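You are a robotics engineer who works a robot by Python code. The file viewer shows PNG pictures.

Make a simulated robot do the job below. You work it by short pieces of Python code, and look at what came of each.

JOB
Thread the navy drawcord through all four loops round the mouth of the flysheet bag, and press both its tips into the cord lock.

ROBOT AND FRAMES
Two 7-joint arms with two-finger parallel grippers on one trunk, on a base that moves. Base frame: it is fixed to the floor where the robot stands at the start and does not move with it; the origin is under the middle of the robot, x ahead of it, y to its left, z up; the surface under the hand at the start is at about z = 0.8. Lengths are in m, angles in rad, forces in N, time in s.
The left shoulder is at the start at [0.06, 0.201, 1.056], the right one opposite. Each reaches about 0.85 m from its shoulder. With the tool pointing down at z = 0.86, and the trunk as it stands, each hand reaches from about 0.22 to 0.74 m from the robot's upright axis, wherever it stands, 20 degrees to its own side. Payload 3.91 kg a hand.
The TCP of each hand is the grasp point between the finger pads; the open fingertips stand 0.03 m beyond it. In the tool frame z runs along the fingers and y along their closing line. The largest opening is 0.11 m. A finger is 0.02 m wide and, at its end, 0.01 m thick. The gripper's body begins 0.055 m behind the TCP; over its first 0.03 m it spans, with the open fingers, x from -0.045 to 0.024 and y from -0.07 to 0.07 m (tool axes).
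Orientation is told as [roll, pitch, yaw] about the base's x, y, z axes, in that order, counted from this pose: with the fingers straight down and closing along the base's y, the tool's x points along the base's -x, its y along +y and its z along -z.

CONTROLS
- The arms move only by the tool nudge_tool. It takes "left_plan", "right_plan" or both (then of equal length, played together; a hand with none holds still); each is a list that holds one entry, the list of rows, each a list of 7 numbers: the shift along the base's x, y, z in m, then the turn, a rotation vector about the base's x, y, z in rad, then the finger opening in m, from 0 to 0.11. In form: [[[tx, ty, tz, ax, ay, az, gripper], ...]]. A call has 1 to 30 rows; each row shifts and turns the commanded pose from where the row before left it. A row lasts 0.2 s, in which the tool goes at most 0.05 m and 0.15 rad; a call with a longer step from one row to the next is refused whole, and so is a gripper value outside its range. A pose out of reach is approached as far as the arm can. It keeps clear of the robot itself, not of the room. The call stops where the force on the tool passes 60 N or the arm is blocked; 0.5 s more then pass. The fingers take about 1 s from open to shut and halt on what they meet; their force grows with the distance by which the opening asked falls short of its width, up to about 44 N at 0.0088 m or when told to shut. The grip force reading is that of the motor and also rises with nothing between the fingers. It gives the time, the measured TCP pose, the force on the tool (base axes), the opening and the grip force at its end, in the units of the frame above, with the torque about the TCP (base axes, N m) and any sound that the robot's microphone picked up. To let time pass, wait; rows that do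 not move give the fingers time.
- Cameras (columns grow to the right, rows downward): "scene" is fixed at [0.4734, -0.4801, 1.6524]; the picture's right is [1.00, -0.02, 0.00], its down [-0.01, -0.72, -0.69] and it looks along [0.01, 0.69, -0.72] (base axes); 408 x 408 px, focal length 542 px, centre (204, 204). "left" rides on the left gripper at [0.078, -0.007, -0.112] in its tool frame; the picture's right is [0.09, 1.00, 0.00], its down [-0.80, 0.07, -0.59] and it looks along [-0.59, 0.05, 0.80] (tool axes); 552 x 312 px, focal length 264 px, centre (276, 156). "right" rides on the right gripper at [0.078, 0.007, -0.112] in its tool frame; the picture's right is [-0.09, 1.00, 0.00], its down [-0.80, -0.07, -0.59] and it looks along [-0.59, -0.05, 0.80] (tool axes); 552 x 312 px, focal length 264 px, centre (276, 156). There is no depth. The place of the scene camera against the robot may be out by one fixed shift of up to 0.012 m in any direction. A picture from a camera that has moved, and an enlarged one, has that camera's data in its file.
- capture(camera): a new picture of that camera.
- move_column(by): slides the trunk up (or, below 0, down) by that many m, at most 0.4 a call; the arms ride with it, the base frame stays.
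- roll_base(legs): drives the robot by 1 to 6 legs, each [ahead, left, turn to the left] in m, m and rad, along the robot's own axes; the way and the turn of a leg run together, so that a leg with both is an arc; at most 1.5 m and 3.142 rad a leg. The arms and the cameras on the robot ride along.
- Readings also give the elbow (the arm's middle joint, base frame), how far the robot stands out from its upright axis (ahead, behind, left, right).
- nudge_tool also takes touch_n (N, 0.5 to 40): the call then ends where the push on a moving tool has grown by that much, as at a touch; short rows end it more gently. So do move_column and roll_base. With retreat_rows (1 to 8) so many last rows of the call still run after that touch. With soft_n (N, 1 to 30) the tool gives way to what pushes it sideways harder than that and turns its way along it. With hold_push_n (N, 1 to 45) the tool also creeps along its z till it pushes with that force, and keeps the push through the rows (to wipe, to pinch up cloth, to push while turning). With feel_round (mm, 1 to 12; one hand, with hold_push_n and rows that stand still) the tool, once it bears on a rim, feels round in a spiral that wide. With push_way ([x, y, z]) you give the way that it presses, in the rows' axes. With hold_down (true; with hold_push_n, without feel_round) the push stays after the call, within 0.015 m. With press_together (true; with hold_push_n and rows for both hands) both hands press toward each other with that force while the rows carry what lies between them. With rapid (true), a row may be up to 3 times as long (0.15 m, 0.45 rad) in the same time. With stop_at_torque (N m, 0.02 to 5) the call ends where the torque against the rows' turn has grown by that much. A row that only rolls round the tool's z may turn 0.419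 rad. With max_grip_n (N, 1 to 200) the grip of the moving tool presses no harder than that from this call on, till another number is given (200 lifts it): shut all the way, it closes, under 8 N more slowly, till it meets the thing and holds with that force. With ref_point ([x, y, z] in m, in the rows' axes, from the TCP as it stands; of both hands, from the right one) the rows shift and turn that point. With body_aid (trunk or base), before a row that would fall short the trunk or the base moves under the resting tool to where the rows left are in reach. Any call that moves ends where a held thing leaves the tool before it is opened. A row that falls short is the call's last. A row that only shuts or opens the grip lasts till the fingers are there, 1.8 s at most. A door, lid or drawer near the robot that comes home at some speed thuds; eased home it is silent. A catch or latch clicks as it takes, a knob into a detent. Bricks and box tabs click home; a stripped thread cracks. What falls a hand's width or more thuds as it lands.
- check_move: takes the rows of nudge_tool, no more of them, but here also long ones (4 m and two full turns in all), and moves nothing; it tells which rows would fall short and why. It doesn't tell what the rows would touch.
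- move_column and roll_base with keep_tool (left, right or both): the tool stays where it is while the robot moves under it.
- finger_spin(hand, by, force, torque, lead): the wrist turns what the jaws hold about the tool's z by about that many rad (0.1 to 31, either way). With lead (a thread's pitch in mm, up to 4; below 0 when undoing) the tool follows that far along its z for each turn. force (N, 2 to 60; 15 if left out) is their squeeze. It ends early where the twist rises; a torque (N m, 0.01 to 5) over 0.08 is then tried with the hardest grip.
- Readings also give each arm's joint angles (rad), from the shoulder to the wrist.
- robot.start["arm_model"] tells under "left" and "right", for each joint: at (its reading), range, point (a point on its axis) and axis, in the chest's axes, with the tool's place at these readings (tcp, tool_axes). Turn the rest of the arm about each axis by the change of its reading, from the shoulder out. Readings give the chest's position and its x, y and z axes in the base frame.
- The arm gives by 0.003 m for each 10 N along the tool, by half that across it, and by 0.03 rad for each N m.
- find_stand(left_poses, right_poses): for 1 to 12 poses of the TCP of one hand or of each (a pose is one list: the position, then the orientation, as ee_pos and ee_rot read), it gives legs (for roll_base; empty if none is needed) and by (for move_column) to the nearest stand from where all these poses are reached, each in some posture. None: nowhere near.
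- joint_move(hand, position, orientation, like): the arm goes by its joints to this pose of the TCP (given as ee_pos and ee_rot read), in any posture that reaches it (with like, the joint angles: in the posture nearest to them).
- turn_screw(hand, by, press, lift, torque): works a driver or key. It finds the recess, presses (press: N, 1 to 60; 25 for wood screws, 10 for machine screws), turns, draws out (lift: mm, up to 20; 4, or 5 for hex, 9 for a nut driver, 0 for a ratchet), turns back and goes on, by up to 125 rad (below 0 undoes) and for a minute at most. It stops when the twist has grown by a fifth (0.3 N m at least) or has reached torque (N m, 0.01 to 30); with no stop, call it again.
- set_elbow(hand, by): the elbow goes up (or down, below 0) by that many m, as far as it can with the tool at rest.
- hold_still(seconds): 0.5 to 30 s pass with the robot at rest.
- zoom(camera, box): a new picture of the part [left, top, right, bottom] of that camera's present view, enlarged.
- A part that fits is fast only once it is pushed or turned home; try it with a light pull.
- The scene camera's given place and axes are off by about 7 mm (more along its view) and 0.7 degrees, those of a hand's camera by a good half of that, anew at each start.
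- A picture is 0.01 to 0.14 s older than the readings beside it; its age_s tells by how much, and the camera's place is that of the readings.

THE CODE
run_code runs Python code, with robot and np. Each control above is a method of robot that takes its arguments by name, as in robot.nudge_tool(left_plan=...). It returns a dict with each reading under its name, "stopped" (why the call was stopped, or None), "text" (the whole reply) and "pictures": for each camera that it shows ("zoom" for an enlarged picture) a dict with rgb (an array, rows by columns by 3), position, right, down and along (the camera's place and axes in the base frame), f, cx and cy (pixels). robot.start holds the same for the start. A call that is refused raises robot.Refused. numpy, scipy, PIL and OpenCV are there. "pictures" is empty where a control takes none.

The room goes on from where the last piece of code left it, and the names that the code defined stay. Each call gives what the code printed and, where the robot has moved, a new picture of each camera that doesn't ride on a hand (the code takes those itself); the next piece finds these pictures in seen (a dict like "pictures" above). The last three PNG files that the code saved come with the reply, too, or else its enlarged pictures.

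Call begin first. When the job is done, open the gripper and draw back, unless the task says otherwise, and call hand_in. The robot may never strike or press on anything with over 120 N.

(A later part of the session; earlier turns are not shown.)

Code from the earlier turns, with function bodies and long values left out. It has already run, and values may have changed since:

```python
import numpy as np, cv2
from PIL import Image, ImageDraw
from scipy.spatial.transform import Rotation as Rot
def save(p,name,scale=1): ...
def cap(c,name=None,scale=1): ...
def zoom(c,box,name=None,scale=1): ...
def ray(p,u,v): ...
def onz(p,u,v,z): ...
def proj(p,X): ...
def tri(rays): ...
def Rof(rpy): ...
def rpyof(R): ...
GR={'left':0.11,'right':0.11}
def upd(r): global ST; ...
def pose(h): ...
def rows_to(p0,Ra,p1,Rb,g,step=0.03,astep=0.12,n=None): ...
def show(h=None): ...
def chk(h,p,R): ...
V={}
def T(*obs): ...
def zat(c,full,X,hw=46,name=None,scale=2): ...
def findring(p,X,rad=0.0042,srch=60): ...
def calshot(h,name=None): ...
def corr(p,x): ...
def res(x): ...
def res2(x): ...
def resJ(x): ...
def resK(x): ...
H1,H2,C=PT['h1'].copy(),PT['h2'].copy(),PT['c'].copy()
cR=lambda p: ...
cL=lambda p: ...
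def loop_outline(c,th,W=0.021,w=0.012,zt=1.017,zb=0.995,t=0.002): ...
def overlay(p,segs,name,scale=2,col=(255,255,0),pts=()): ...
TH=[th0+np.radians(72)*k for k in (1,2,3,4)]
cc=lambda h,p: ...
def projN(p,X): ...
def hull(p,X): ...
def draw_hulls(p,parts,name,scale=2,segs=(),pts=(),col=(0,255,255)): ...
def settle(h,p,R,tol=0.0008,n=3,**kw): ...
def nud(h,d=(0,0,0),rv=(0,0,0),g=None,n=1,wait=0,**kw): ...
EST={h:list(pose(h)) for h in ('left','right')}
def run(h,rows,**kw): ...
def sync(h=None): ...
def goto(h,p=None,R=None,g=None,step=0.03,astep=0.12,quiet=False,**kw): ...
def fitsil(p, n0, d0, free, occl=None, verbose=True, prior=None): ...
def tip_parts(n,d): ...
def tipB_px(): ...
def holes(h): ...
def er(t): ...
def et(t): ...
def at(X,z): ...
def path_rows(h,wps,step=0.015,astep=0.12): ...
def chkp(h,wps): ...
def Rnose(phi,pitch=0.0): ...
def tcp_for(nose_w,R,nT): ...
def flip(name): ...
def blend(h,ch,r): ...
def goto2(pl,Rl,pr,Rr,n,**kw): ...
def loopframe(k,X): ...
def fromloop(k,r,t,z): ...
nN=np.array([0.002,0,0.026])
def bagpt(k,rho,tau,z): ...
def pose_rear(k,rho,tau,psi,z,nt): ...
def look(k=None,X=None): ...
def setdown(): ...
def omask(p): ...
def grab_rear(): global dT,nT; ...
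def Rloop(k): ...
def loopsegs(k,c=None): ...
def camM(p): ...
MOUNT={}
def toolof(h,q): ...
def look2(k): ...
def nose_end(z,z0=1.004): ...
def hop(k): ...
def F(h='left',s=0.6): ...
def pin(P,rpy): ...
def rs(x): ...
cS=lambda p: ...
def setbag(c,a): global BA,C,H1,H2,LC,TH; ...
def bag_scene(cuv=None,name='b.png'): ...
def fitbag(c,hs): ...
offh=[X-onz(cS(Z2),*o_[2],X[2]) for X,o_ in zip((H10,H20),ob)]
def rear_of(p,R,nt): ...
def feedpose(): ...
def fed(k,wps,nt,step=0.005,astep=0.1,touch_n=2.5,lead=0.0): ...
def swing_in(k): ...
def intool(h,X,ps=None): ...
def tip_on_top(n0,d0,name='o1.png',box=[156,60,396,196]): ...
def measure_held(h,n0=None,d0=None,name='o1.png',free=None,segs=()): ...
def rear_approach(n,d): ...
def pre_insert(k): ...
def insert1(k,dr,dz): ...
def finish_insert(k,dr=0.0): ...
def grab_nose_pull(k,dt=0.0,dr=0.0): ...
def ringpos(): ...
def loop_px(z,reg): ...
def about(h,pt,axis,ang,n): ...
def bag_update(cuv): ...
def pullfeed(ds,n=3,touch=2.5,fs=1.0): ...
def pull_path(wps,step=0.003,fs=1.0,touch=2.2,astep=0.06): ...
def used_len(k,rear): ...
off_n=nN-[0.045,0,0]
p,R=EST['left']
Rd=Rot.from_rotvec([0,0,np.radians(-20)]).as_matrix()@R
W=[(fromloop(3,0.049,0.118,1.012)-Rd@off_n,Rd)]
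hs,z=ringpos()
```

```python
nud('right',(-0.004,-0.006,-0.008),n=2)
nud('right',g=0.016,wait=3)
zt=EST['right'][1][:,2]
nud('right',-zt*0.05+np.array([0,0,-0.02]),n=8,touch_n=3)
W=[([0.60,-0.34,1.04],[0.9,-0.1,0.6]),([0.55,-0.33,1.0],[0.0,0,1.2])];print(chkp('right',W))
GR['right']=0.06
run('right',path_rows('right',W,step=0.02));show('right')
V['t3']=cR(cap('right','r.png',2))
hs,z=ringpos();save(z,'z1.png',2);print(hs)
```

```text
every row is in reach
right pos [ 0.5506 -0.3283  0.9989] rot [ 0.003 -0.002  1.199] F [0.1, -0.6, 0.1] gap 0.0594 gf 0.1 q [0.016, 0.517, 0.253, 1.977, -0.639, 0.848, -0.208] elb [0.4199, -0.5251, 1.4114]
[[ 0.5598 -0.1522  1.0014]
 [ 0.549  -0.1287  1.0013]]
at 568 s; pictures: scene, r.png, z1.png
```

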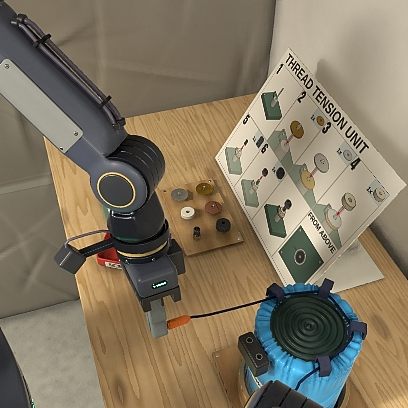

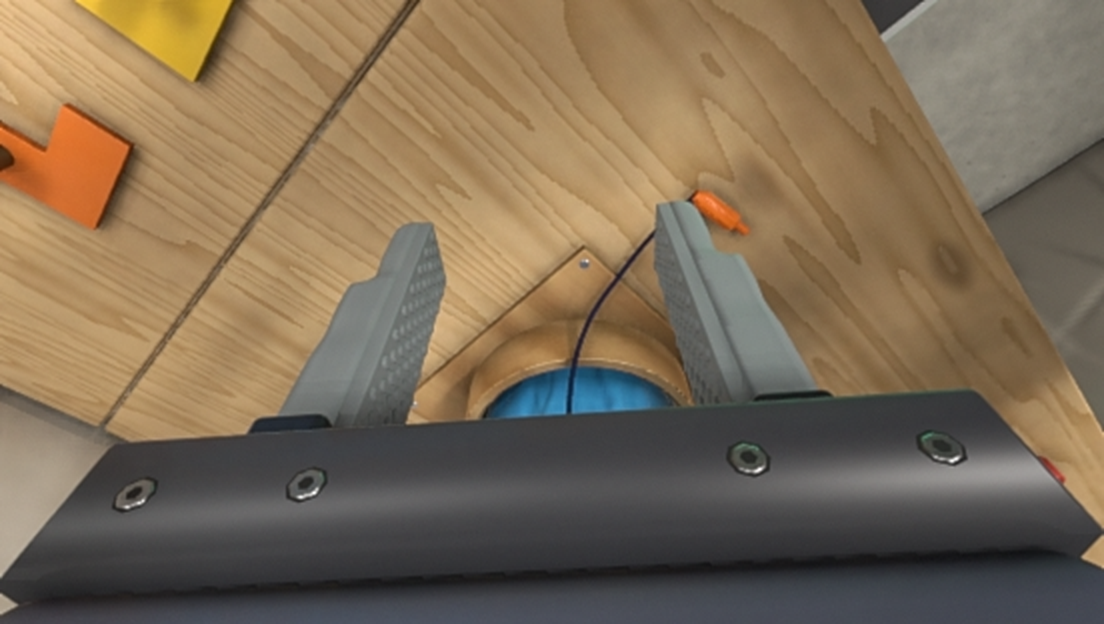

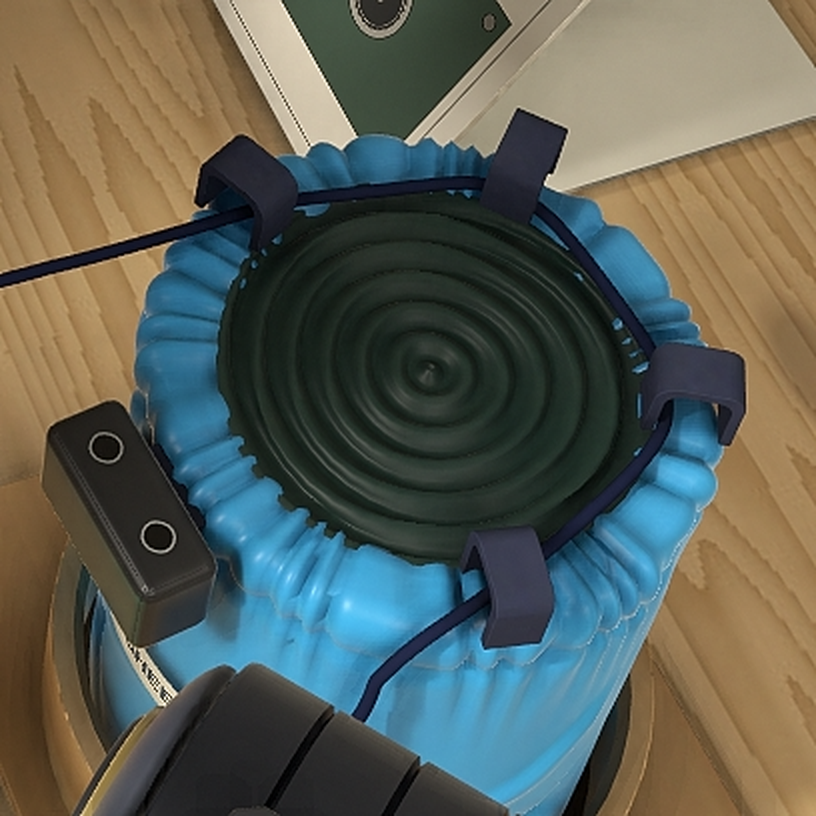

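```python
goto('right',[0.53,-0.36,1.02],quiet=True)
def wp_rear(P,hdg,roll=0.0):
    R=Rof([roll,0,np.radians(hdg)+np.pi]);return (np.array(P)-R@off_n,R)
W=[wp_rear([0.50,-0.085,1.03],215,-0.1),wp_rear([0.56,-0.085,1.03],255),wp_rear([0.615,-0.092,1.028],298),wp_rear([0.622,-0.097,1.012],298),wp_rear([0.619,-0.092,1.0055],298)]
print(chkp('left',W))
r=run('left',path_rows('left',W,step=0.006,astep=0.1),touch_n=3);show('left')
if not r['stopped']:
    setdown()
    p0,Ra=EST['left'];n,d=tip_on_top(p0+Ra@nN,at(Ra[:,0],0))
hs,z=ringpos();save(z,'z1.png',2);print(hs)
```

```text
every row is in reach
left pos [ 0.6389 -0.1303  1.0326] rot [-0.004  0.002  2.056] F [-0.2, 0.7, 0.3] gap 0.0046 gf 13.7 q [-0.442, 0.949, -0.047, 1.185, -0.309, 1.162, 2.304] elb [0.3574, -0.058, 1.36]
fit [ 1.79 -0.45  0.17] cost 0.049
in tool [ 0.0016 -0.0014  0.0262] [ 1.     -0.0084 -0.0002]
[[ 0.5598 -0.1522  1.0014]
 [ 0.5491 -0.1287  1.0013]]
at 582 s; pictures: scene, o1.png, z1.png
```

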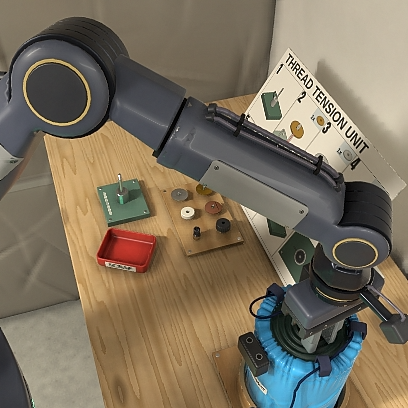

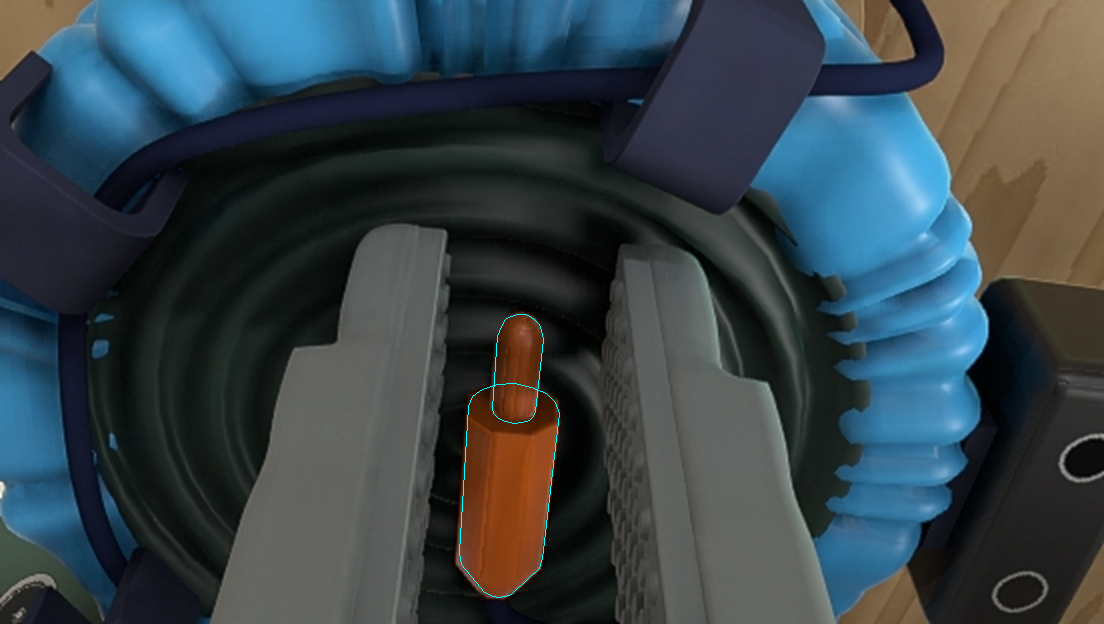

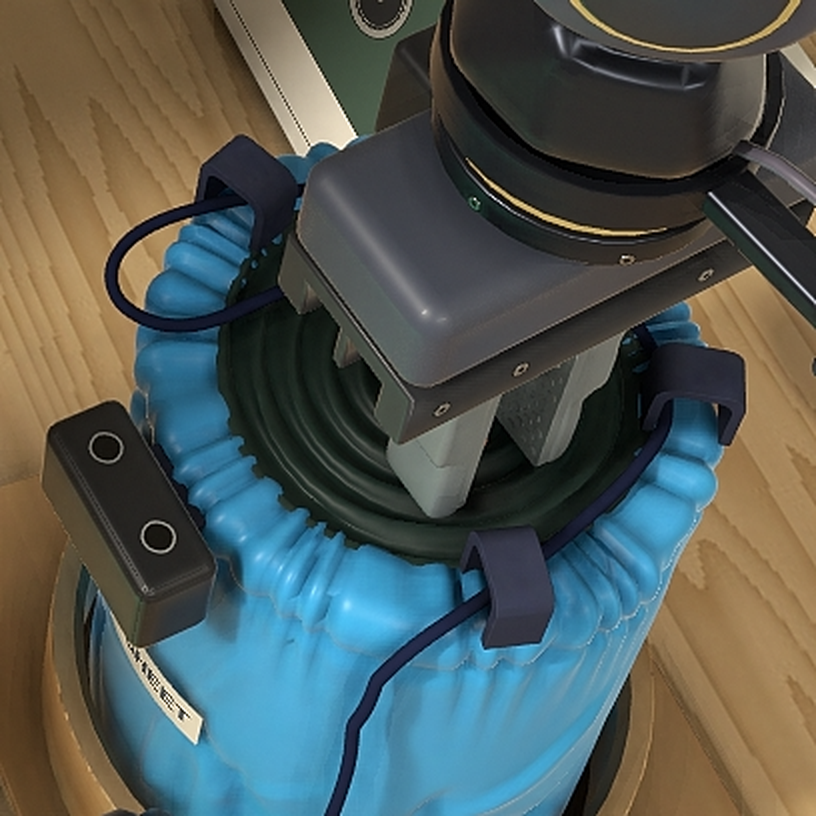

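```python
nA_,dA_=n.copy(),d.copy();hd=np.arctan2(d[1],d[0]);print(nA_,np.degrees(hd))
BETA=np.radians(15)
def grasp_pose(n,d,zs):
    hd=np.arctan2(d[1],d[0]);return at(n-at(d,0)*0.0387,zs+0.0328),Rof([0,-BETA,hd])
nud('left',(0,0,0.035),n=5)
pg,Rg=grasp_pose(nA_,dA_,0.998)
W=[(at(pg,1.07),[0,0,hd+np.pi/2]),(at(pg,1.07),[0,0,hd]),(at(pg,1.052),Rg)];print(chkp('left',W))
run('left',path_rows('left',W,step=0.01,astep=0.14));show('left')
def tip_seen(h,n0,d0,zc,name='o1.png',box=[156,60,396,196]):
    z=cc(h,zoom(h,box))
    n,d=fitsil(z,at(n0,zc),d0,[('t',(1,0,0)),('t',(0,1,0)),('r',(0,0,1))])
    draw_hulls(z,tip_parts(n,d),name);tp=toolof(h,z);print('in tool',intool(h,n,tp),d@tp[1])
    return n+at(EST[h][0]-tp[0],0),d
n,d=tip_seen('left',nA_,dA_,1.004)
```

```text
[ 0.641  -0.1313  1.004 ] -61.75846597734787
every row is in reach
left pos [ 0.622  -0.0959  1.0533] rot [-0.004 -0.259 -1.074] F [0.3, 0.0, -0.2] gap 0.0198 gf 0.2 q [0.106, 0.869, 0.668, 1.372, -0.677, 1.115, -0.693] elb [0.3233, 0.0796, 1.331]
fit [-1.26  1.97 -0.53] cost 0.471
in tool [-0.0238 -0.0009  0.0567] [-0.9666 -0.0238  0.2551]
at 589 s; pictures: scene, o1.png
```

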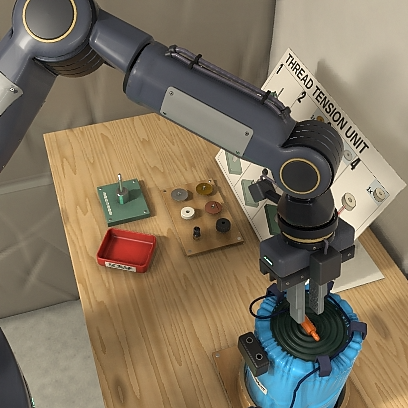

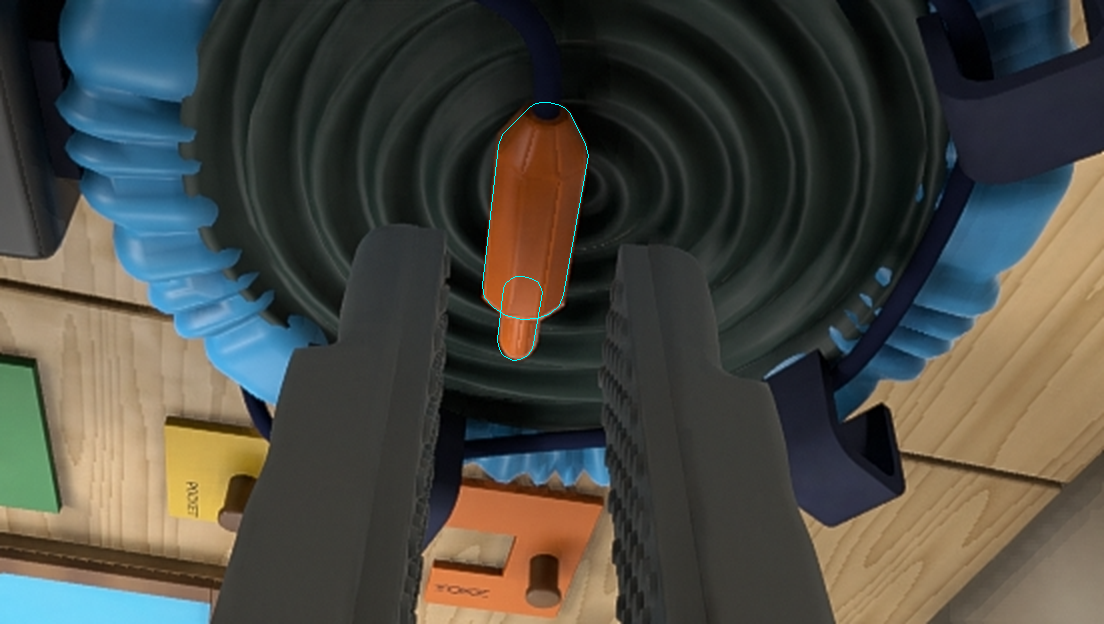

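```python
pg,Rg=grasp_pose(n,d,0.998)
goto('left',at(pg,1.05),Rg,quiet=True)
goto('left',at(pg,1.034),Rg,step=0.003,touch_n=2,quiet=True)
r=nud('left',(0,0,-0.007),n=10,touch_n=1.5);show('left')
nud('left',(0,0,0.0010))
n,d=tip_seen('left',n,d,1.004,box=[176,90,376,203])
nud('left',g=0.0,wait=5,max_grip_n=30);show('left')
zoom('left',[176,90,376,203],'z2.png',2);
```

```text
STOPPED stopped in row 9 (left hand): the force on the tool changed by as much as was asked; the commanded pose now lies on the row's line, as far along as the tool got
left pos [ 0.621  -0.0955  1.0309] rot [-0.001 -0.261 -1.101] F [-0.4, 0.2, -0.7] gap 0.0198 gf 0.0 q [0.119, 0.901, 0.653, 1.395, -0.696, 1.066, -0.714] elb [0.3274, 0.0824, 1.322]
fit [-1.08  2.01 -0.03] cost 0.334
in tool [-0.0288 -0.0004  0.0357] [-0.966   0.0001  0.2584]
left pos [ 0.6233 -0.0959  1.0315] rot [ 0.001 -0.262 -1.101] F [0.6, -0.4, 0.2] gap 0.0108 gf 25.8 q [0.119, 0.897, 0.653, 1.396, -0.696, 1.066, -0.714] elb [0.3278, 0.0829, 1.319]
at 596 s; pictures: scene, o1.png, z2.png
```

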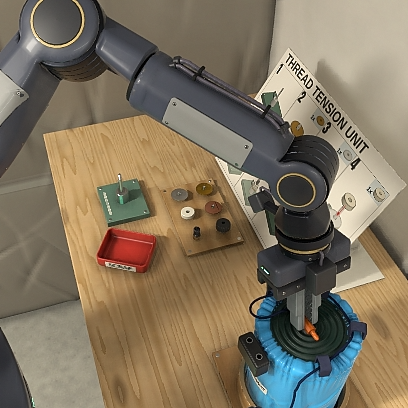

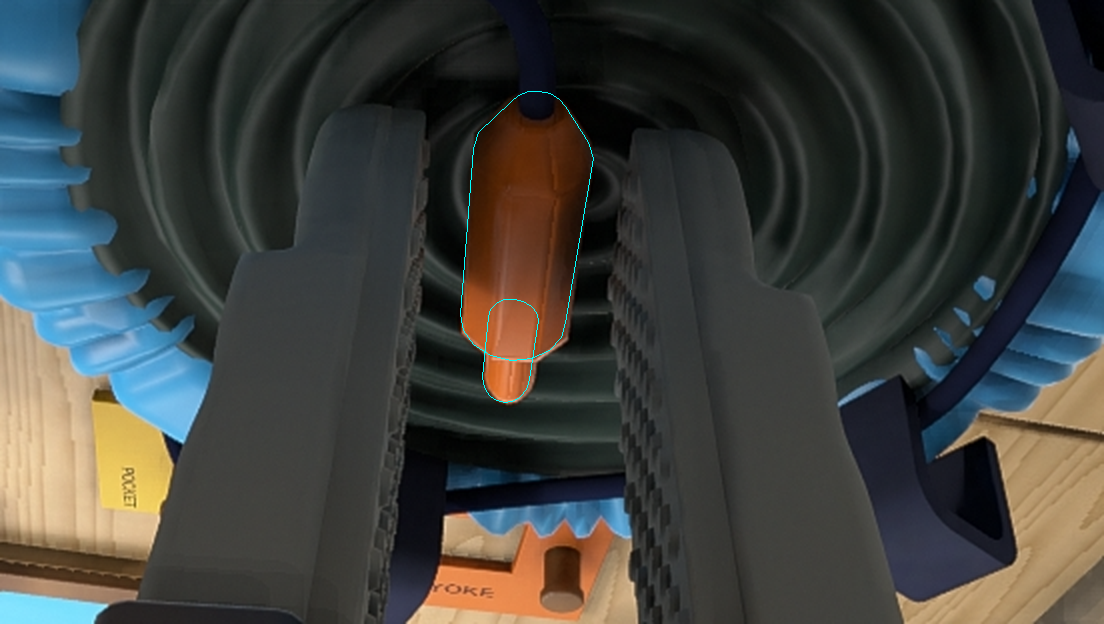

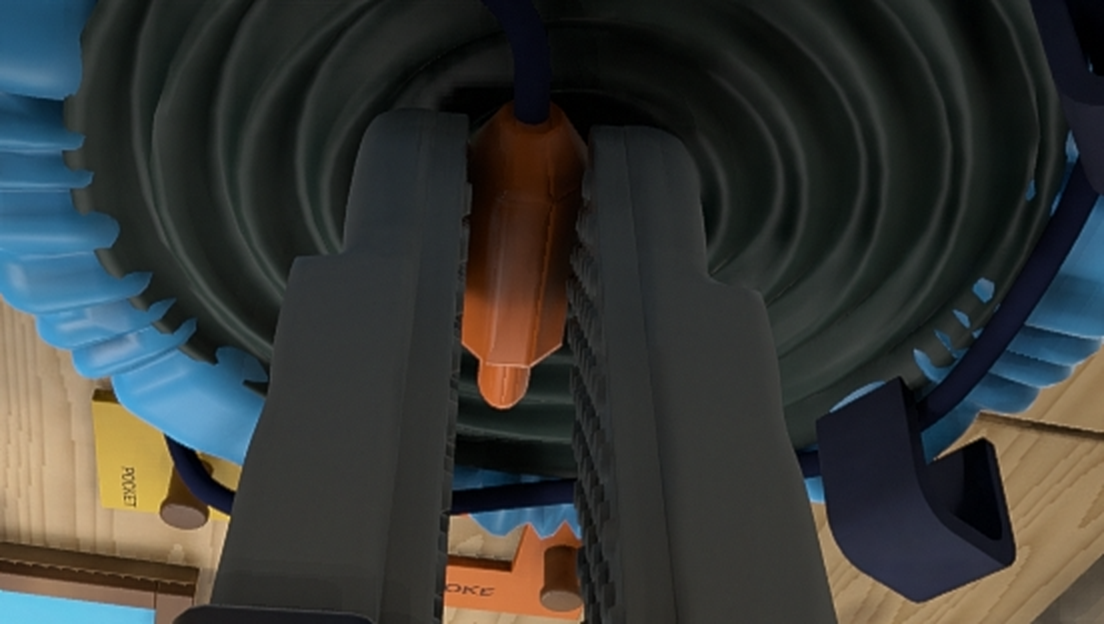

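```python
nTA=np.array([-0.0295,0,0.036]);dTA=np.array([-np.cos(BETA),0,np.sin(BETA)])
nud('left',(0,0,0.03),n=5)
def wpn(nose,rpy,nt=None):
    R=Rof(rpy);return (np.array(nose)-R@(nTA if nt is None else nt),R)
PD=np.pi/2-BETA
for w in (190,170,155,140,125):
    W=[wpn([0.50,-0.10,1.04],[0,-BETA,np.radians(-160)]),wpn([0.52,-0.10,1.04],[0,0.5,np.radians((w-360-160)/2)]),wpn(at(H2,1.02),[0,PD,np.radians(w-360)]),wpn(at(H2,0.985),[0,PD,np.radians(w-360)])]
    print(w,chkp('left',W))
f=V['t3'];nB=onz(f,747/2,233/2,0.806);rB=onz(f,695/2,194/2,0.806);dB=(nB-rB)/np.linalg.norm(nB-rB);print(nB,rB,np.degrees(np.arctan2(dB[1],dB[0])))
pg,Rg=grasp_pose(nB,dB,0.800);print(pg,chkp('right',[([0.50,-0.29,0.98],[0,0,1.8]),(pg,Rg)]))
```

```text
190 every row is in reach
170 every row is in reach
155 every row is in reach
140 every row is in reach
125 left hand would fall short: row 11, 12 (row 11: joint 7 at its end (1 is at the shoulder); short by 0.011 m and 0.384 rad; another posture of the arm reaches the last pose; with body_aid the robot looks for a place from which the rows are in reach)
[ 0.4761 -0.1973  0.806 ] [ 0.4973 -0.2368  0.806 ] 118.20366237096091
[ 0.4944 -0.2314  0.8328] every row is in reach
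at 598 s; pictures: scene
```

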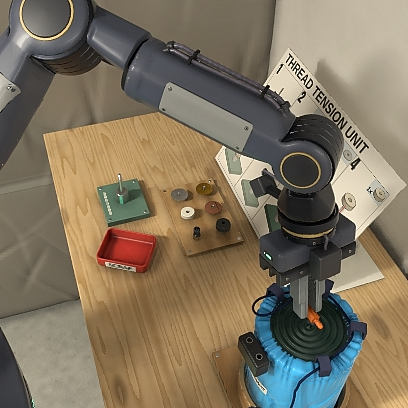

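```python
GR['right']=0.022
W=[([0.50,-0.30,0.97],[0,0,1.8]),(at(pg+[0.0,-0.03,0],0.89),Rg),(at(pg,0.856),Rg)]
run('right',path_rows('right',W,step=0.012),touch_n=3);show('right')
MOUNT['right']=(np.array([0.0776,0.0073,-0.1116])+MOUNT['right'][0]-np.array([0.0791,0.0084,-0.1108]),MOUNT['right'][1])
def omask(p):
    im=cv2.GaussianBlur(p['rgb'].astype(np.float32),(0,0),0.7);r,g,b=im[...,0],im[...,1],im[...,2]
    return (r>32)&(g<0.58*r)&(b<0.40*r)
nB,dB=tip_seen('right',nB,dB,0.806)
```

```text
right pos [ 0.4937 -0.2311  0.8552] rot [-0.003 -0.255  2.059] F [0.3, -0.4, -0.6] gap 0.0227 gf 0.0 q [0.033, 0.988, 0.29, 1.981, -0.949, 0.412, -0.693] elb [0.521, -0.4623, 1.3056]
fit [-2.41  1.6   0.22] cost 0.059
in tool [-0.0275  0.001   0.0586] [-0.9676  0.0106  0.2521]
at 607 s; pictures: scene, o1.png
```

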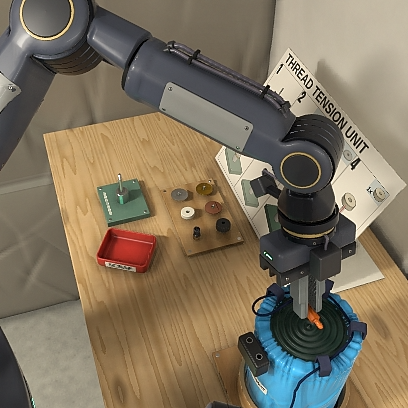

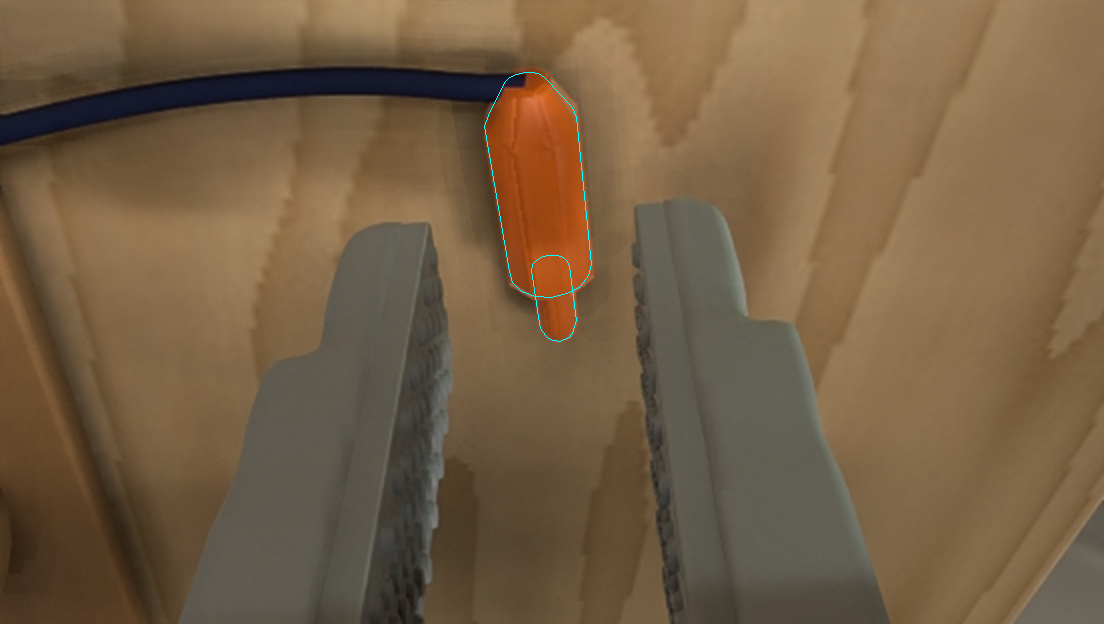

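```python
pg,Rg=grasp_pose(nB+dB*0.0015,dB,0.800)
goto('right',at(pg,0.852),Rg,quiet=True)
goto('right',at(pg,0.836),Rg,step=0.003,touch_n=2,quiet=True)
r=nud('right',(0,0,-0.007),n=10,touch_n=1.5);show('right')
nud('right',(0,0,0.0010))
n,d=tip_seen('right',nB,dB,0.806,box=[176,90,376,203])
nud('right',g=0.0,wait=5,max_grip_n=30);show('right')
zoom('right',[176,90,376,203],'z2.png',2);
```

```text
STOPPED stopped in row 10 (right hand): the force on the tool changed by as much as was asked; the commanded pose now lies on the row's line, as far along as the tool got
right pos [ 0.4907 -0.2287  0.8326] rot [-0.002 -0.26   2.075] F [-0.5, 0.6, 0.0] gap 0.0227 gf 0.0 q [0.014, 1.052, 0.243, 1.957, -0.988, 0.36, -0.679] elb [0.53, -0.449, 1.2921]
fit [-1.91  1.32  0.08] cost 0.067
in tool [-0.0304  0.0006  0.0357] [-0.9672 -0.0005  0.2539]
right pos [ 0.492  -0.2275  0.8324] rot [ 0.    -0.261  2.073] F [0.5, 0.4, 2.6] gap 0.0109 gf 28.8 q [0.019, 1.052, 0.25, 1.953, -0.983, 0.368, -0.686] elb [0.5271, -0.4477, 1.2911]
at 615 s; pictures: scene, o1.png, z2.png
```

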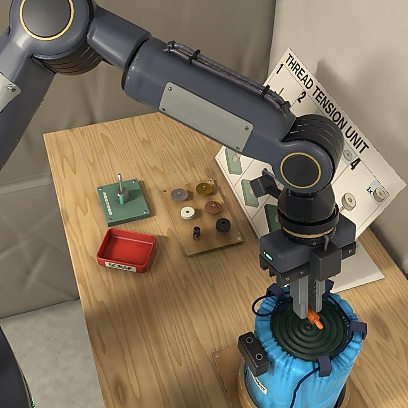

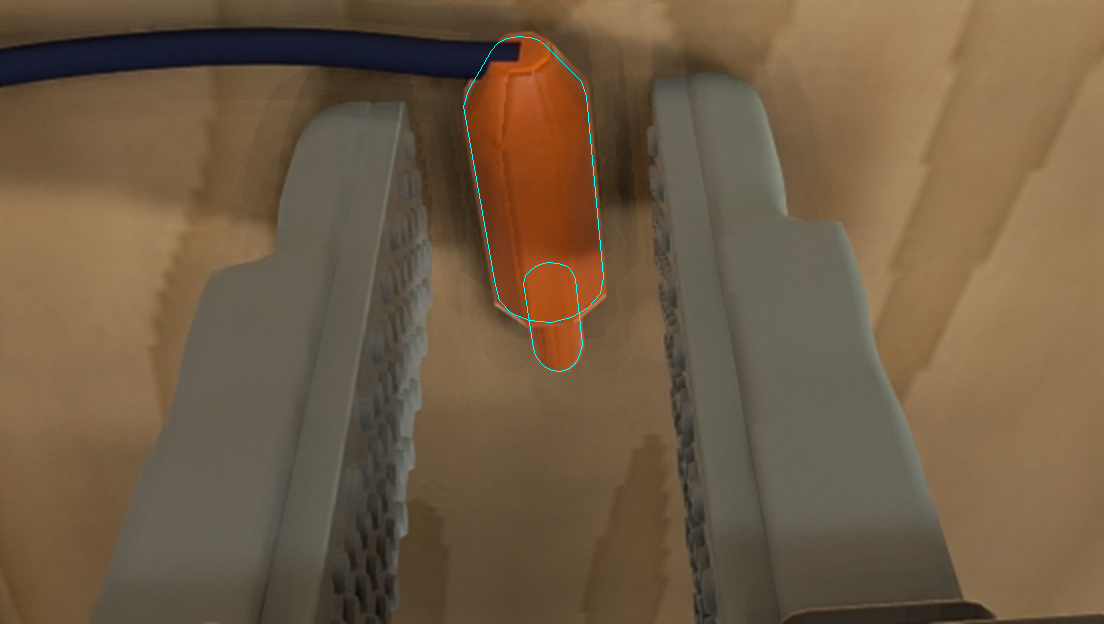

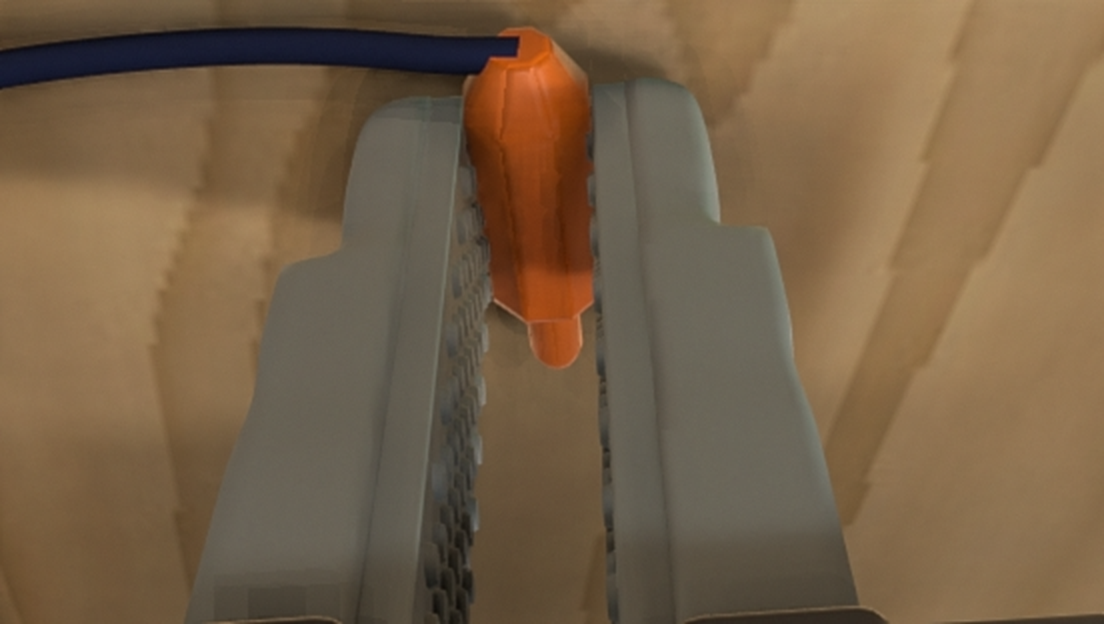

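```python
nTB=np.array([-0.030,0,0.0355])
def wpr(rear,rpy,nt):
    R=Rof(rpy);return (np.array(rear)-R@(nt-dTA*0.045),R)
def rear_h(h,nt): p,R=EST[h];return p+R@(nt-dTA*0.045)
E=fromloop(0,0,-0.007,1.003);aF=TH[0]+np.pi/2+np.radians(27);elF=np.radians(33)
uF=np.array([-np.cos(aF)*np.cos(elF),-np.sin(aF)*np.cos(elF),np.sin(elF)]);print(E,E+uF*0.27)
W=[wpr([0.49,-0.25,0.85],[0,-BETA,2.1],nTB),wpr([0.47,-0.30,0.93],[0,-0.2,2.4],nTB),wpr([0.46,-0.31,1.05],[0,-0.1,3.0],nTB),wpr(E+uF*0.265,[0,0.1,3.6],nTB)]
print(chkp('right',W))
run('right',path_rows('right',W,step=0.008,astep=0.1),touch_n=3);show('right')
X4=bagpt(3,0.060,0.007,1.003);aP=TH[3]+np.pi/2-np.radians(28);uP=np.array([np.cos(aP),np.sin(aP),0.12]);uP/=np.linalg.norm(uP)
W=[wpr([0.58,-0.10,1.045],[0,-BETA,np.radians(-95)],nTA),wpr([0.52,-0.095,1.04],[0,-BETA,np.radians(-140)],nTA),wpr(X4+uP*0.105,[0,-0.1,aP-2*np.pi],nTA)]
print(chkp('left',W))
run('left',path_rows('left',W,step=0.006,astep=0.1),touch_n=3);show('left')
hs,z=ringpos();save(z,'z1.png',2);print(hs)
g=cR(cap('right','r.png',2))
```

```text
[ 0.6324 -0.1683  1.003 ] [ 0.4443 -0.2945  1.1501]
every row is in reach
right pos [ 0.4339 -0.2987  1.1681] rot [ 0.001  0.092 -2.686] F [-0.2, 0.5, 0.1] gap 0.0109 gf 29.6 q [0.454, 0.134, 1.211, 2.025, -0.454, 1.276, -2.363] elb [0.3114, -0.5923, 1.4429]
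every row is in reach
left pos [ 0.4746 -0.0963  1.0403] rot [ 0.003 -0.104 -2.88 ] F [-0.7, 0.9, 0.0] gap 0.0108 gf 25.4 q [0.333, 0.81, 1.009, 1.815, -0.911, 1.354, -2.11] elb [0.2792, 0.1229, 1.3257]
[[ 0.5598 -0.1522  1.0014]
 [ 0.5491 -0.1287  1.0013]]
at 637 s; pictures: scene, z1.png, r.png
```

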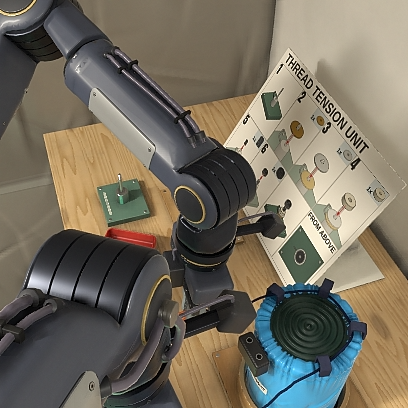

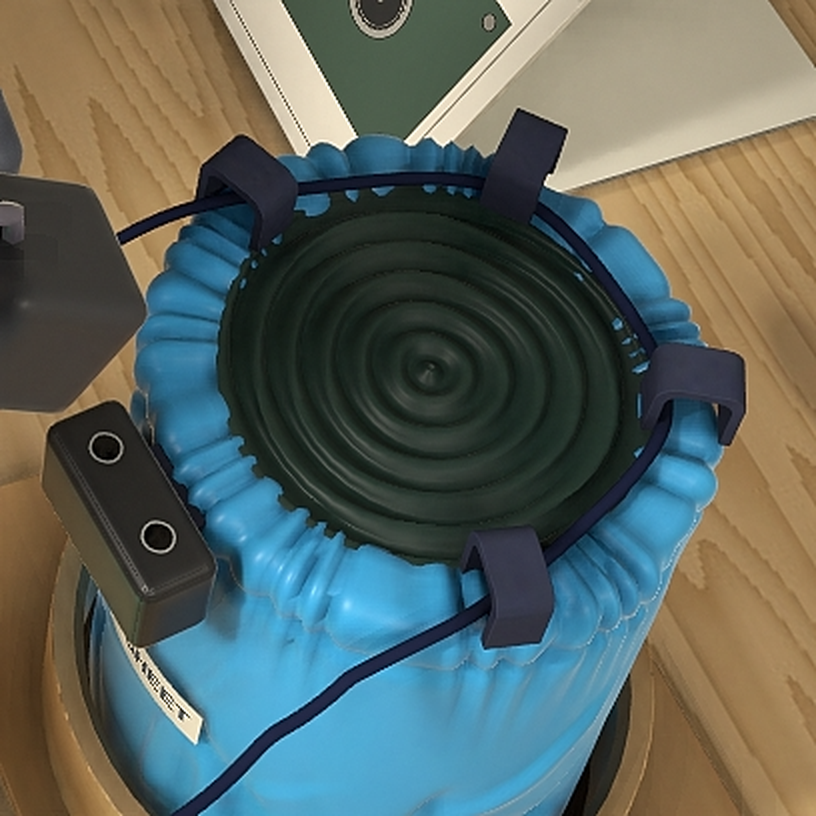

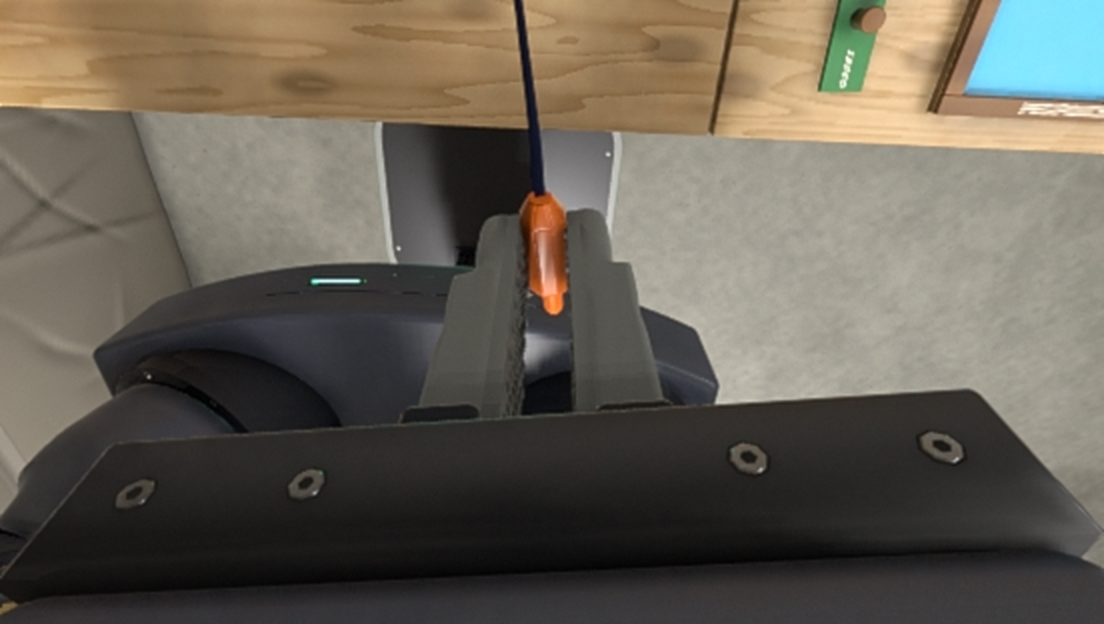

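```python
ims=[]
for i in range(4):
    r=nud('right',uF*0.011,n=4,touch_n=1.8);f=F('right',0.6);print(i,np.linalg.norm(rear_h('right',nTB)-E).round(3),round(-f@uF,1))
    ims.append(zoom('scene',[200,240,368,408])['rgb'])
    if r['stopped'] or -f@uF>1.4: break
while len(ims)<4: ims.append(ims[-1]*0)
Image.fromarray(np.vstack([np.hstack(ims[:2]),np.hstack(ims[2:4])])).resize((1200,1200),Image.LANCZOS).save('z0.png')
```

```text
0 0.275 -0.0
1 0.286 -0.3
2 0.297 -0.1
3 0.308 0.3
at 644 s; pictures: scene, z0.png
```

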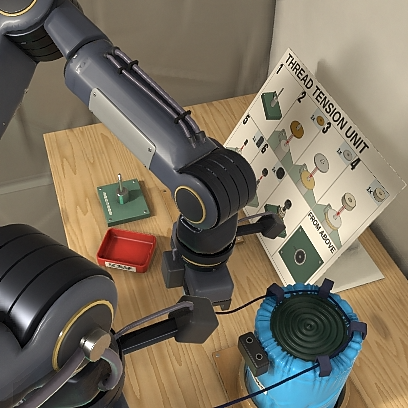

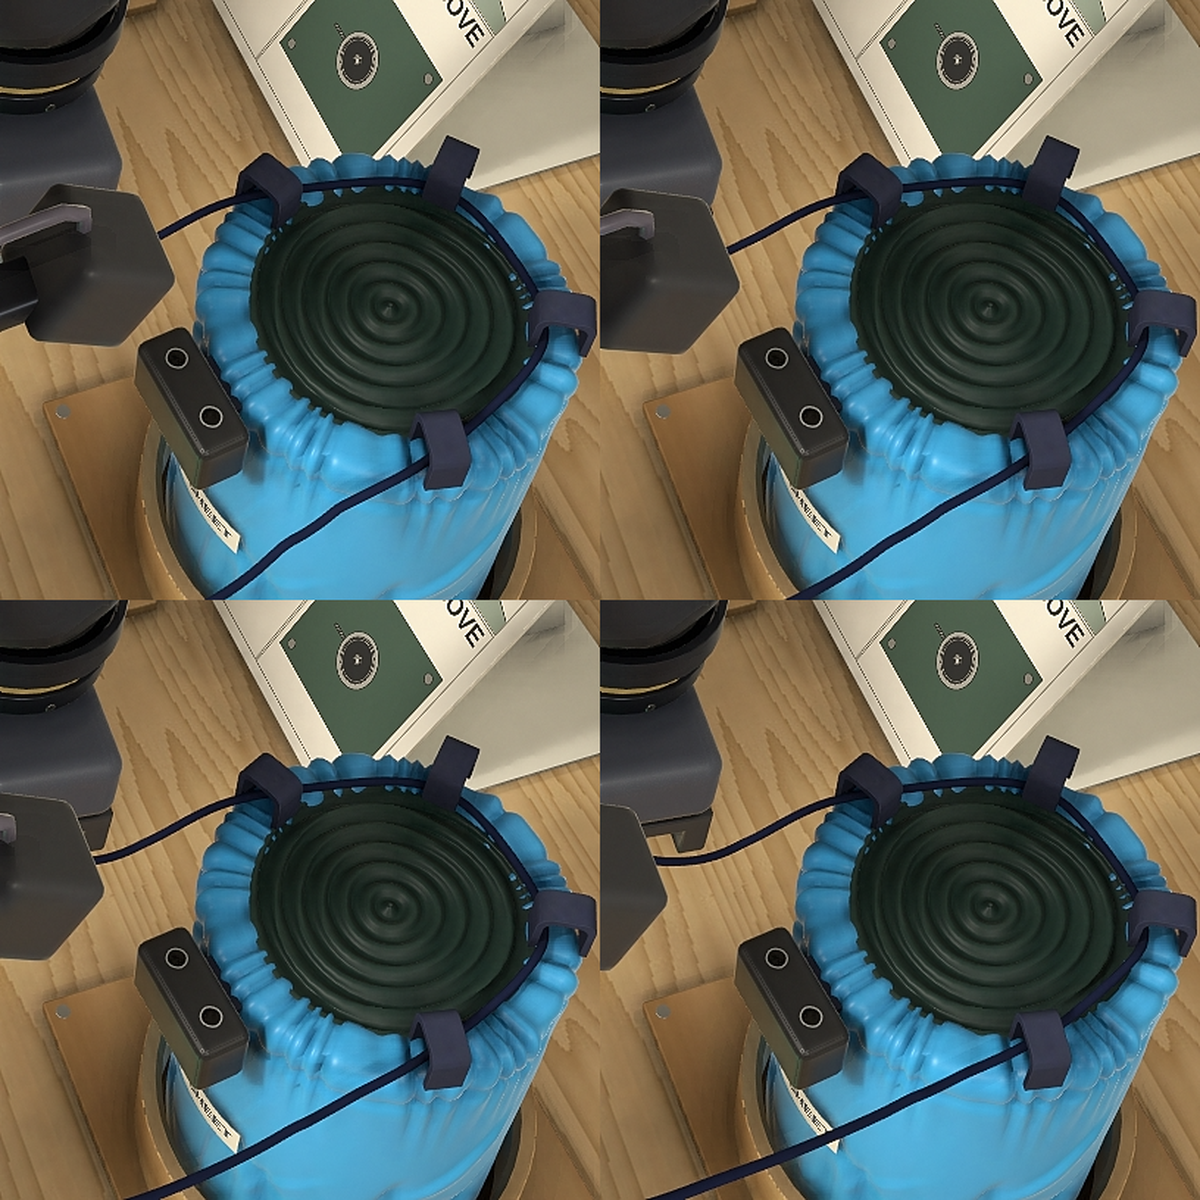

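```python
r=nud('left',uP*0.014,n=5,touch_n=2.2)
r=goto2(EST['left'][0]+uP*0.07,None,EST['right'][0]-uF*0.07,None,24,touch_n=2.5)
print(np.linalg.norm(rear_h('left',nTA)-X4),np.linalg.norm(rear_h('right',nTB)-E))
hs,z=ringpos();save(z,'z1.png',2);print(hs)
```

```text
left pos [ 0.3937 -0.1166  1.0475] rot [ 0.003 -0.105 -2.878] F [-0.5, 0.4, -0.2] gap 0.0108 gf 25.2 q [0.41, 0.656, 1.121, 2.091, -0.822, 1.26, -1.979] elb [0.2359, 0.1246, 1.357]
right pos [ 0.4513 -0.2871  1.1524] rot [ 0.003  0.09  -2.686] F [-0.1, -0.9, -0.5] gap 0.0109 gf 29.7 q [0.386, 0.271, 1.173, 1.998, -0.576, 1.283, -2.272] elb [0.357, -0.5908, 1.4294]
0.18846448533083288 0.23783533149871994
[[ 0.5598 -0.1522  1.0014]
 [ 0.5491 -0.1287  1.0013]]
at 652 s; pictures: scene, z1.png
```

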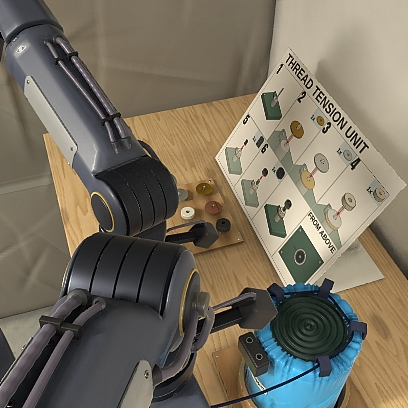

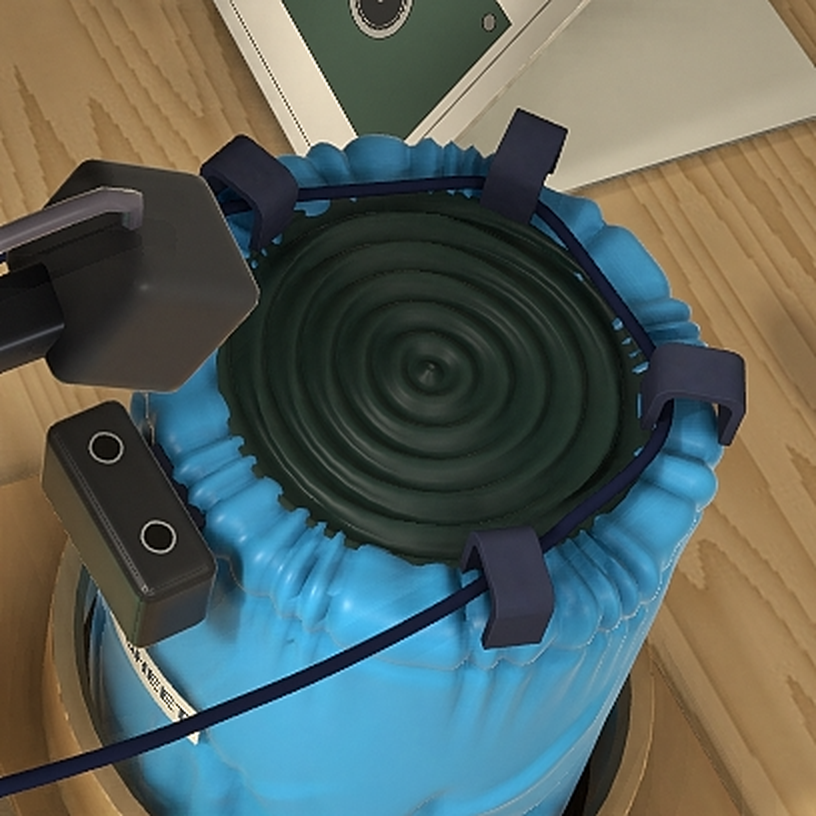

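```python
r=goto2(EST['left'][0]+uP*0.025,None,EST['right'][0]-uF*0.025,None,9,touch_n=2.5)
hs,z=ringpos();fitbag(C,[h+o_ for h,o_ in zip(hs,offh)]);print(H1,H2)
wB=np.radians(245);wA=np.radians(150)
WR=[wpn([0.50,-0.27,1.09],[0,0.55,np.radians(222)],nTB),wpn(at(H1+er(wB)*0.09,1.03),[0,PD,wB],nTB)]
print(chkp('right',WR+[wpn(at(H1,1.01),[0,PD,wB],nTB),wpn(at(H1,0.985),[0,PD,wB],nTB)]))
WL=[wpn([0.44,-0.09,1.04],[0,0.2,np.radians(-172)]),wpn([0.49,-0.08,1.03],[0,0.7,np.radians(-190)]),wpn(at(H2+er(wA)*0.03,1.025),[0,PD,wA-2*np.pi])]
print(chkp('left',WL+[wpn(at(H2,1.01),[0,PD,wA]),wpn(at(H2,0.985),[0,PD,wA])]))
```

```text
left pos [ 0.37   -0.1217  1.0506] rot [ 0.003 -0.105 -2.878] F [0.3, 0.0, -0.7] gap 0.0108 gf 26.3 q [0.433, 0.602, 1.164, 2.164, -0.78, 1.232, -1.951] elb [0.224, 0.1199, 1.3682]
right pos [ 0.4692 -0.2756  1.1402] rot [ 0.003  0.09  -2.686] F [1.3, 0.6, 0.1] gap 0.0109 gf 29.2 q [0.316, 0.374, 1.108, 1.967, -0.667, 1.278, -2.224] elb [0.3843, -0.582, 1.4186]
bag shift mm [-0.5  2.1  0. ] turn deg 6.09
[ 0.5601 -0.1521  1.0014] [ 0.5493 -0.1288  1.0013]
every row is in reach
every row is in reach
at 654 s; pictures: scene, 705_zoom.png
```

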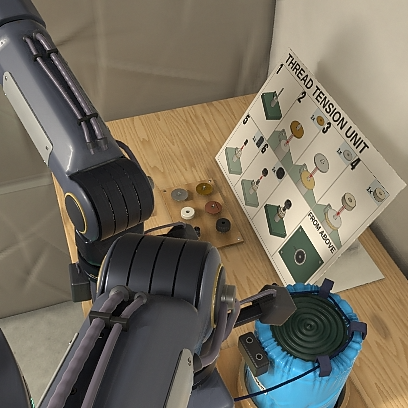

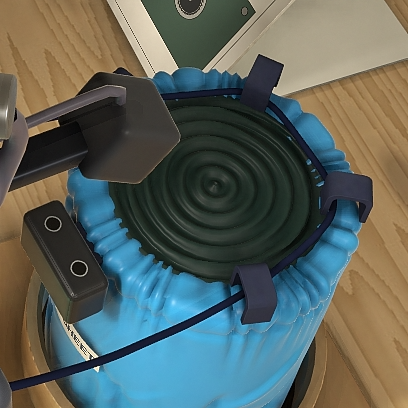

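```python
for w in WL:
    r=run('left',path_rows('left',[w],step=0.008,astep=0.08),touch_n=4);show('left')
    if r['stopped']: break
for w in WR:
    if r['stopped']: break
    r=run('right',path_rows('right',[w],step=0.008,astep=0.08),touch_n=4);show('right')
f=cL(cap('left','l.png',2));g=cR(cap('right','r.png',2))
zoom('scene',[190,240,358,408],'z1.png',2);
```

```text
left pos [ 0.4607 -0.0845  1.0788] rot [ 0.002  0.204 -3.004] F [-0.3, -0.1, -0.4] gap 0.0108 gf 25.3 q [0.476, 0.583, 1.166, 2.032, -1.025, 1.164, -2.138] elb [0.2112, 0.1235, 1.3704]
left pos [ 0.49   -0.0807  1.076 ] rot [0.002 0.702 2.97 ] F [0.2, -0.4, 0.3] gap 0.0108 gf 25.0 q [0.735, 0.499, 1.211, 2.286, -1.616, 0.602, -2.044] elb [0.1596, 0.1358, 1.3763]
left pos [ 0.4999 -0.0987  1.0622] rot [-0.014  1.315  2.608] F [0.4, -0.2, -0.1] gap 0.0108 gf 25.7 q [1.169, 1.264, 1.354, 2.398, -2.681, 0.435, -2.051] elb [0.1336, 0.245, 1.1292]
right pos [ 0.5039 -0.2645  1.1355] rot [-0.002  0.556 -2.406] F [-0.2, -0.4, -0.5] gap 0.0109 gf 29.6 q [0.613, 0.152, 1.218, 2.201, -0.84, 0.668, -2.464] elb [0.3132, -0.6007, 1.4359]
right pos [ 0.5104 -0.2573  1.0689] rot [-0.005  1.31  -2.016] F [0.8, 0.5, -0.6] gap 0.0109 gf 29.2 q [1.197, 1.178, 1.323, 2.52, -2.878, 0.482, -1.805] elb [0.4352, -0.7455, 1.161]
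at 669 s; pictures: scene, l.png, r.png, z1.png
```

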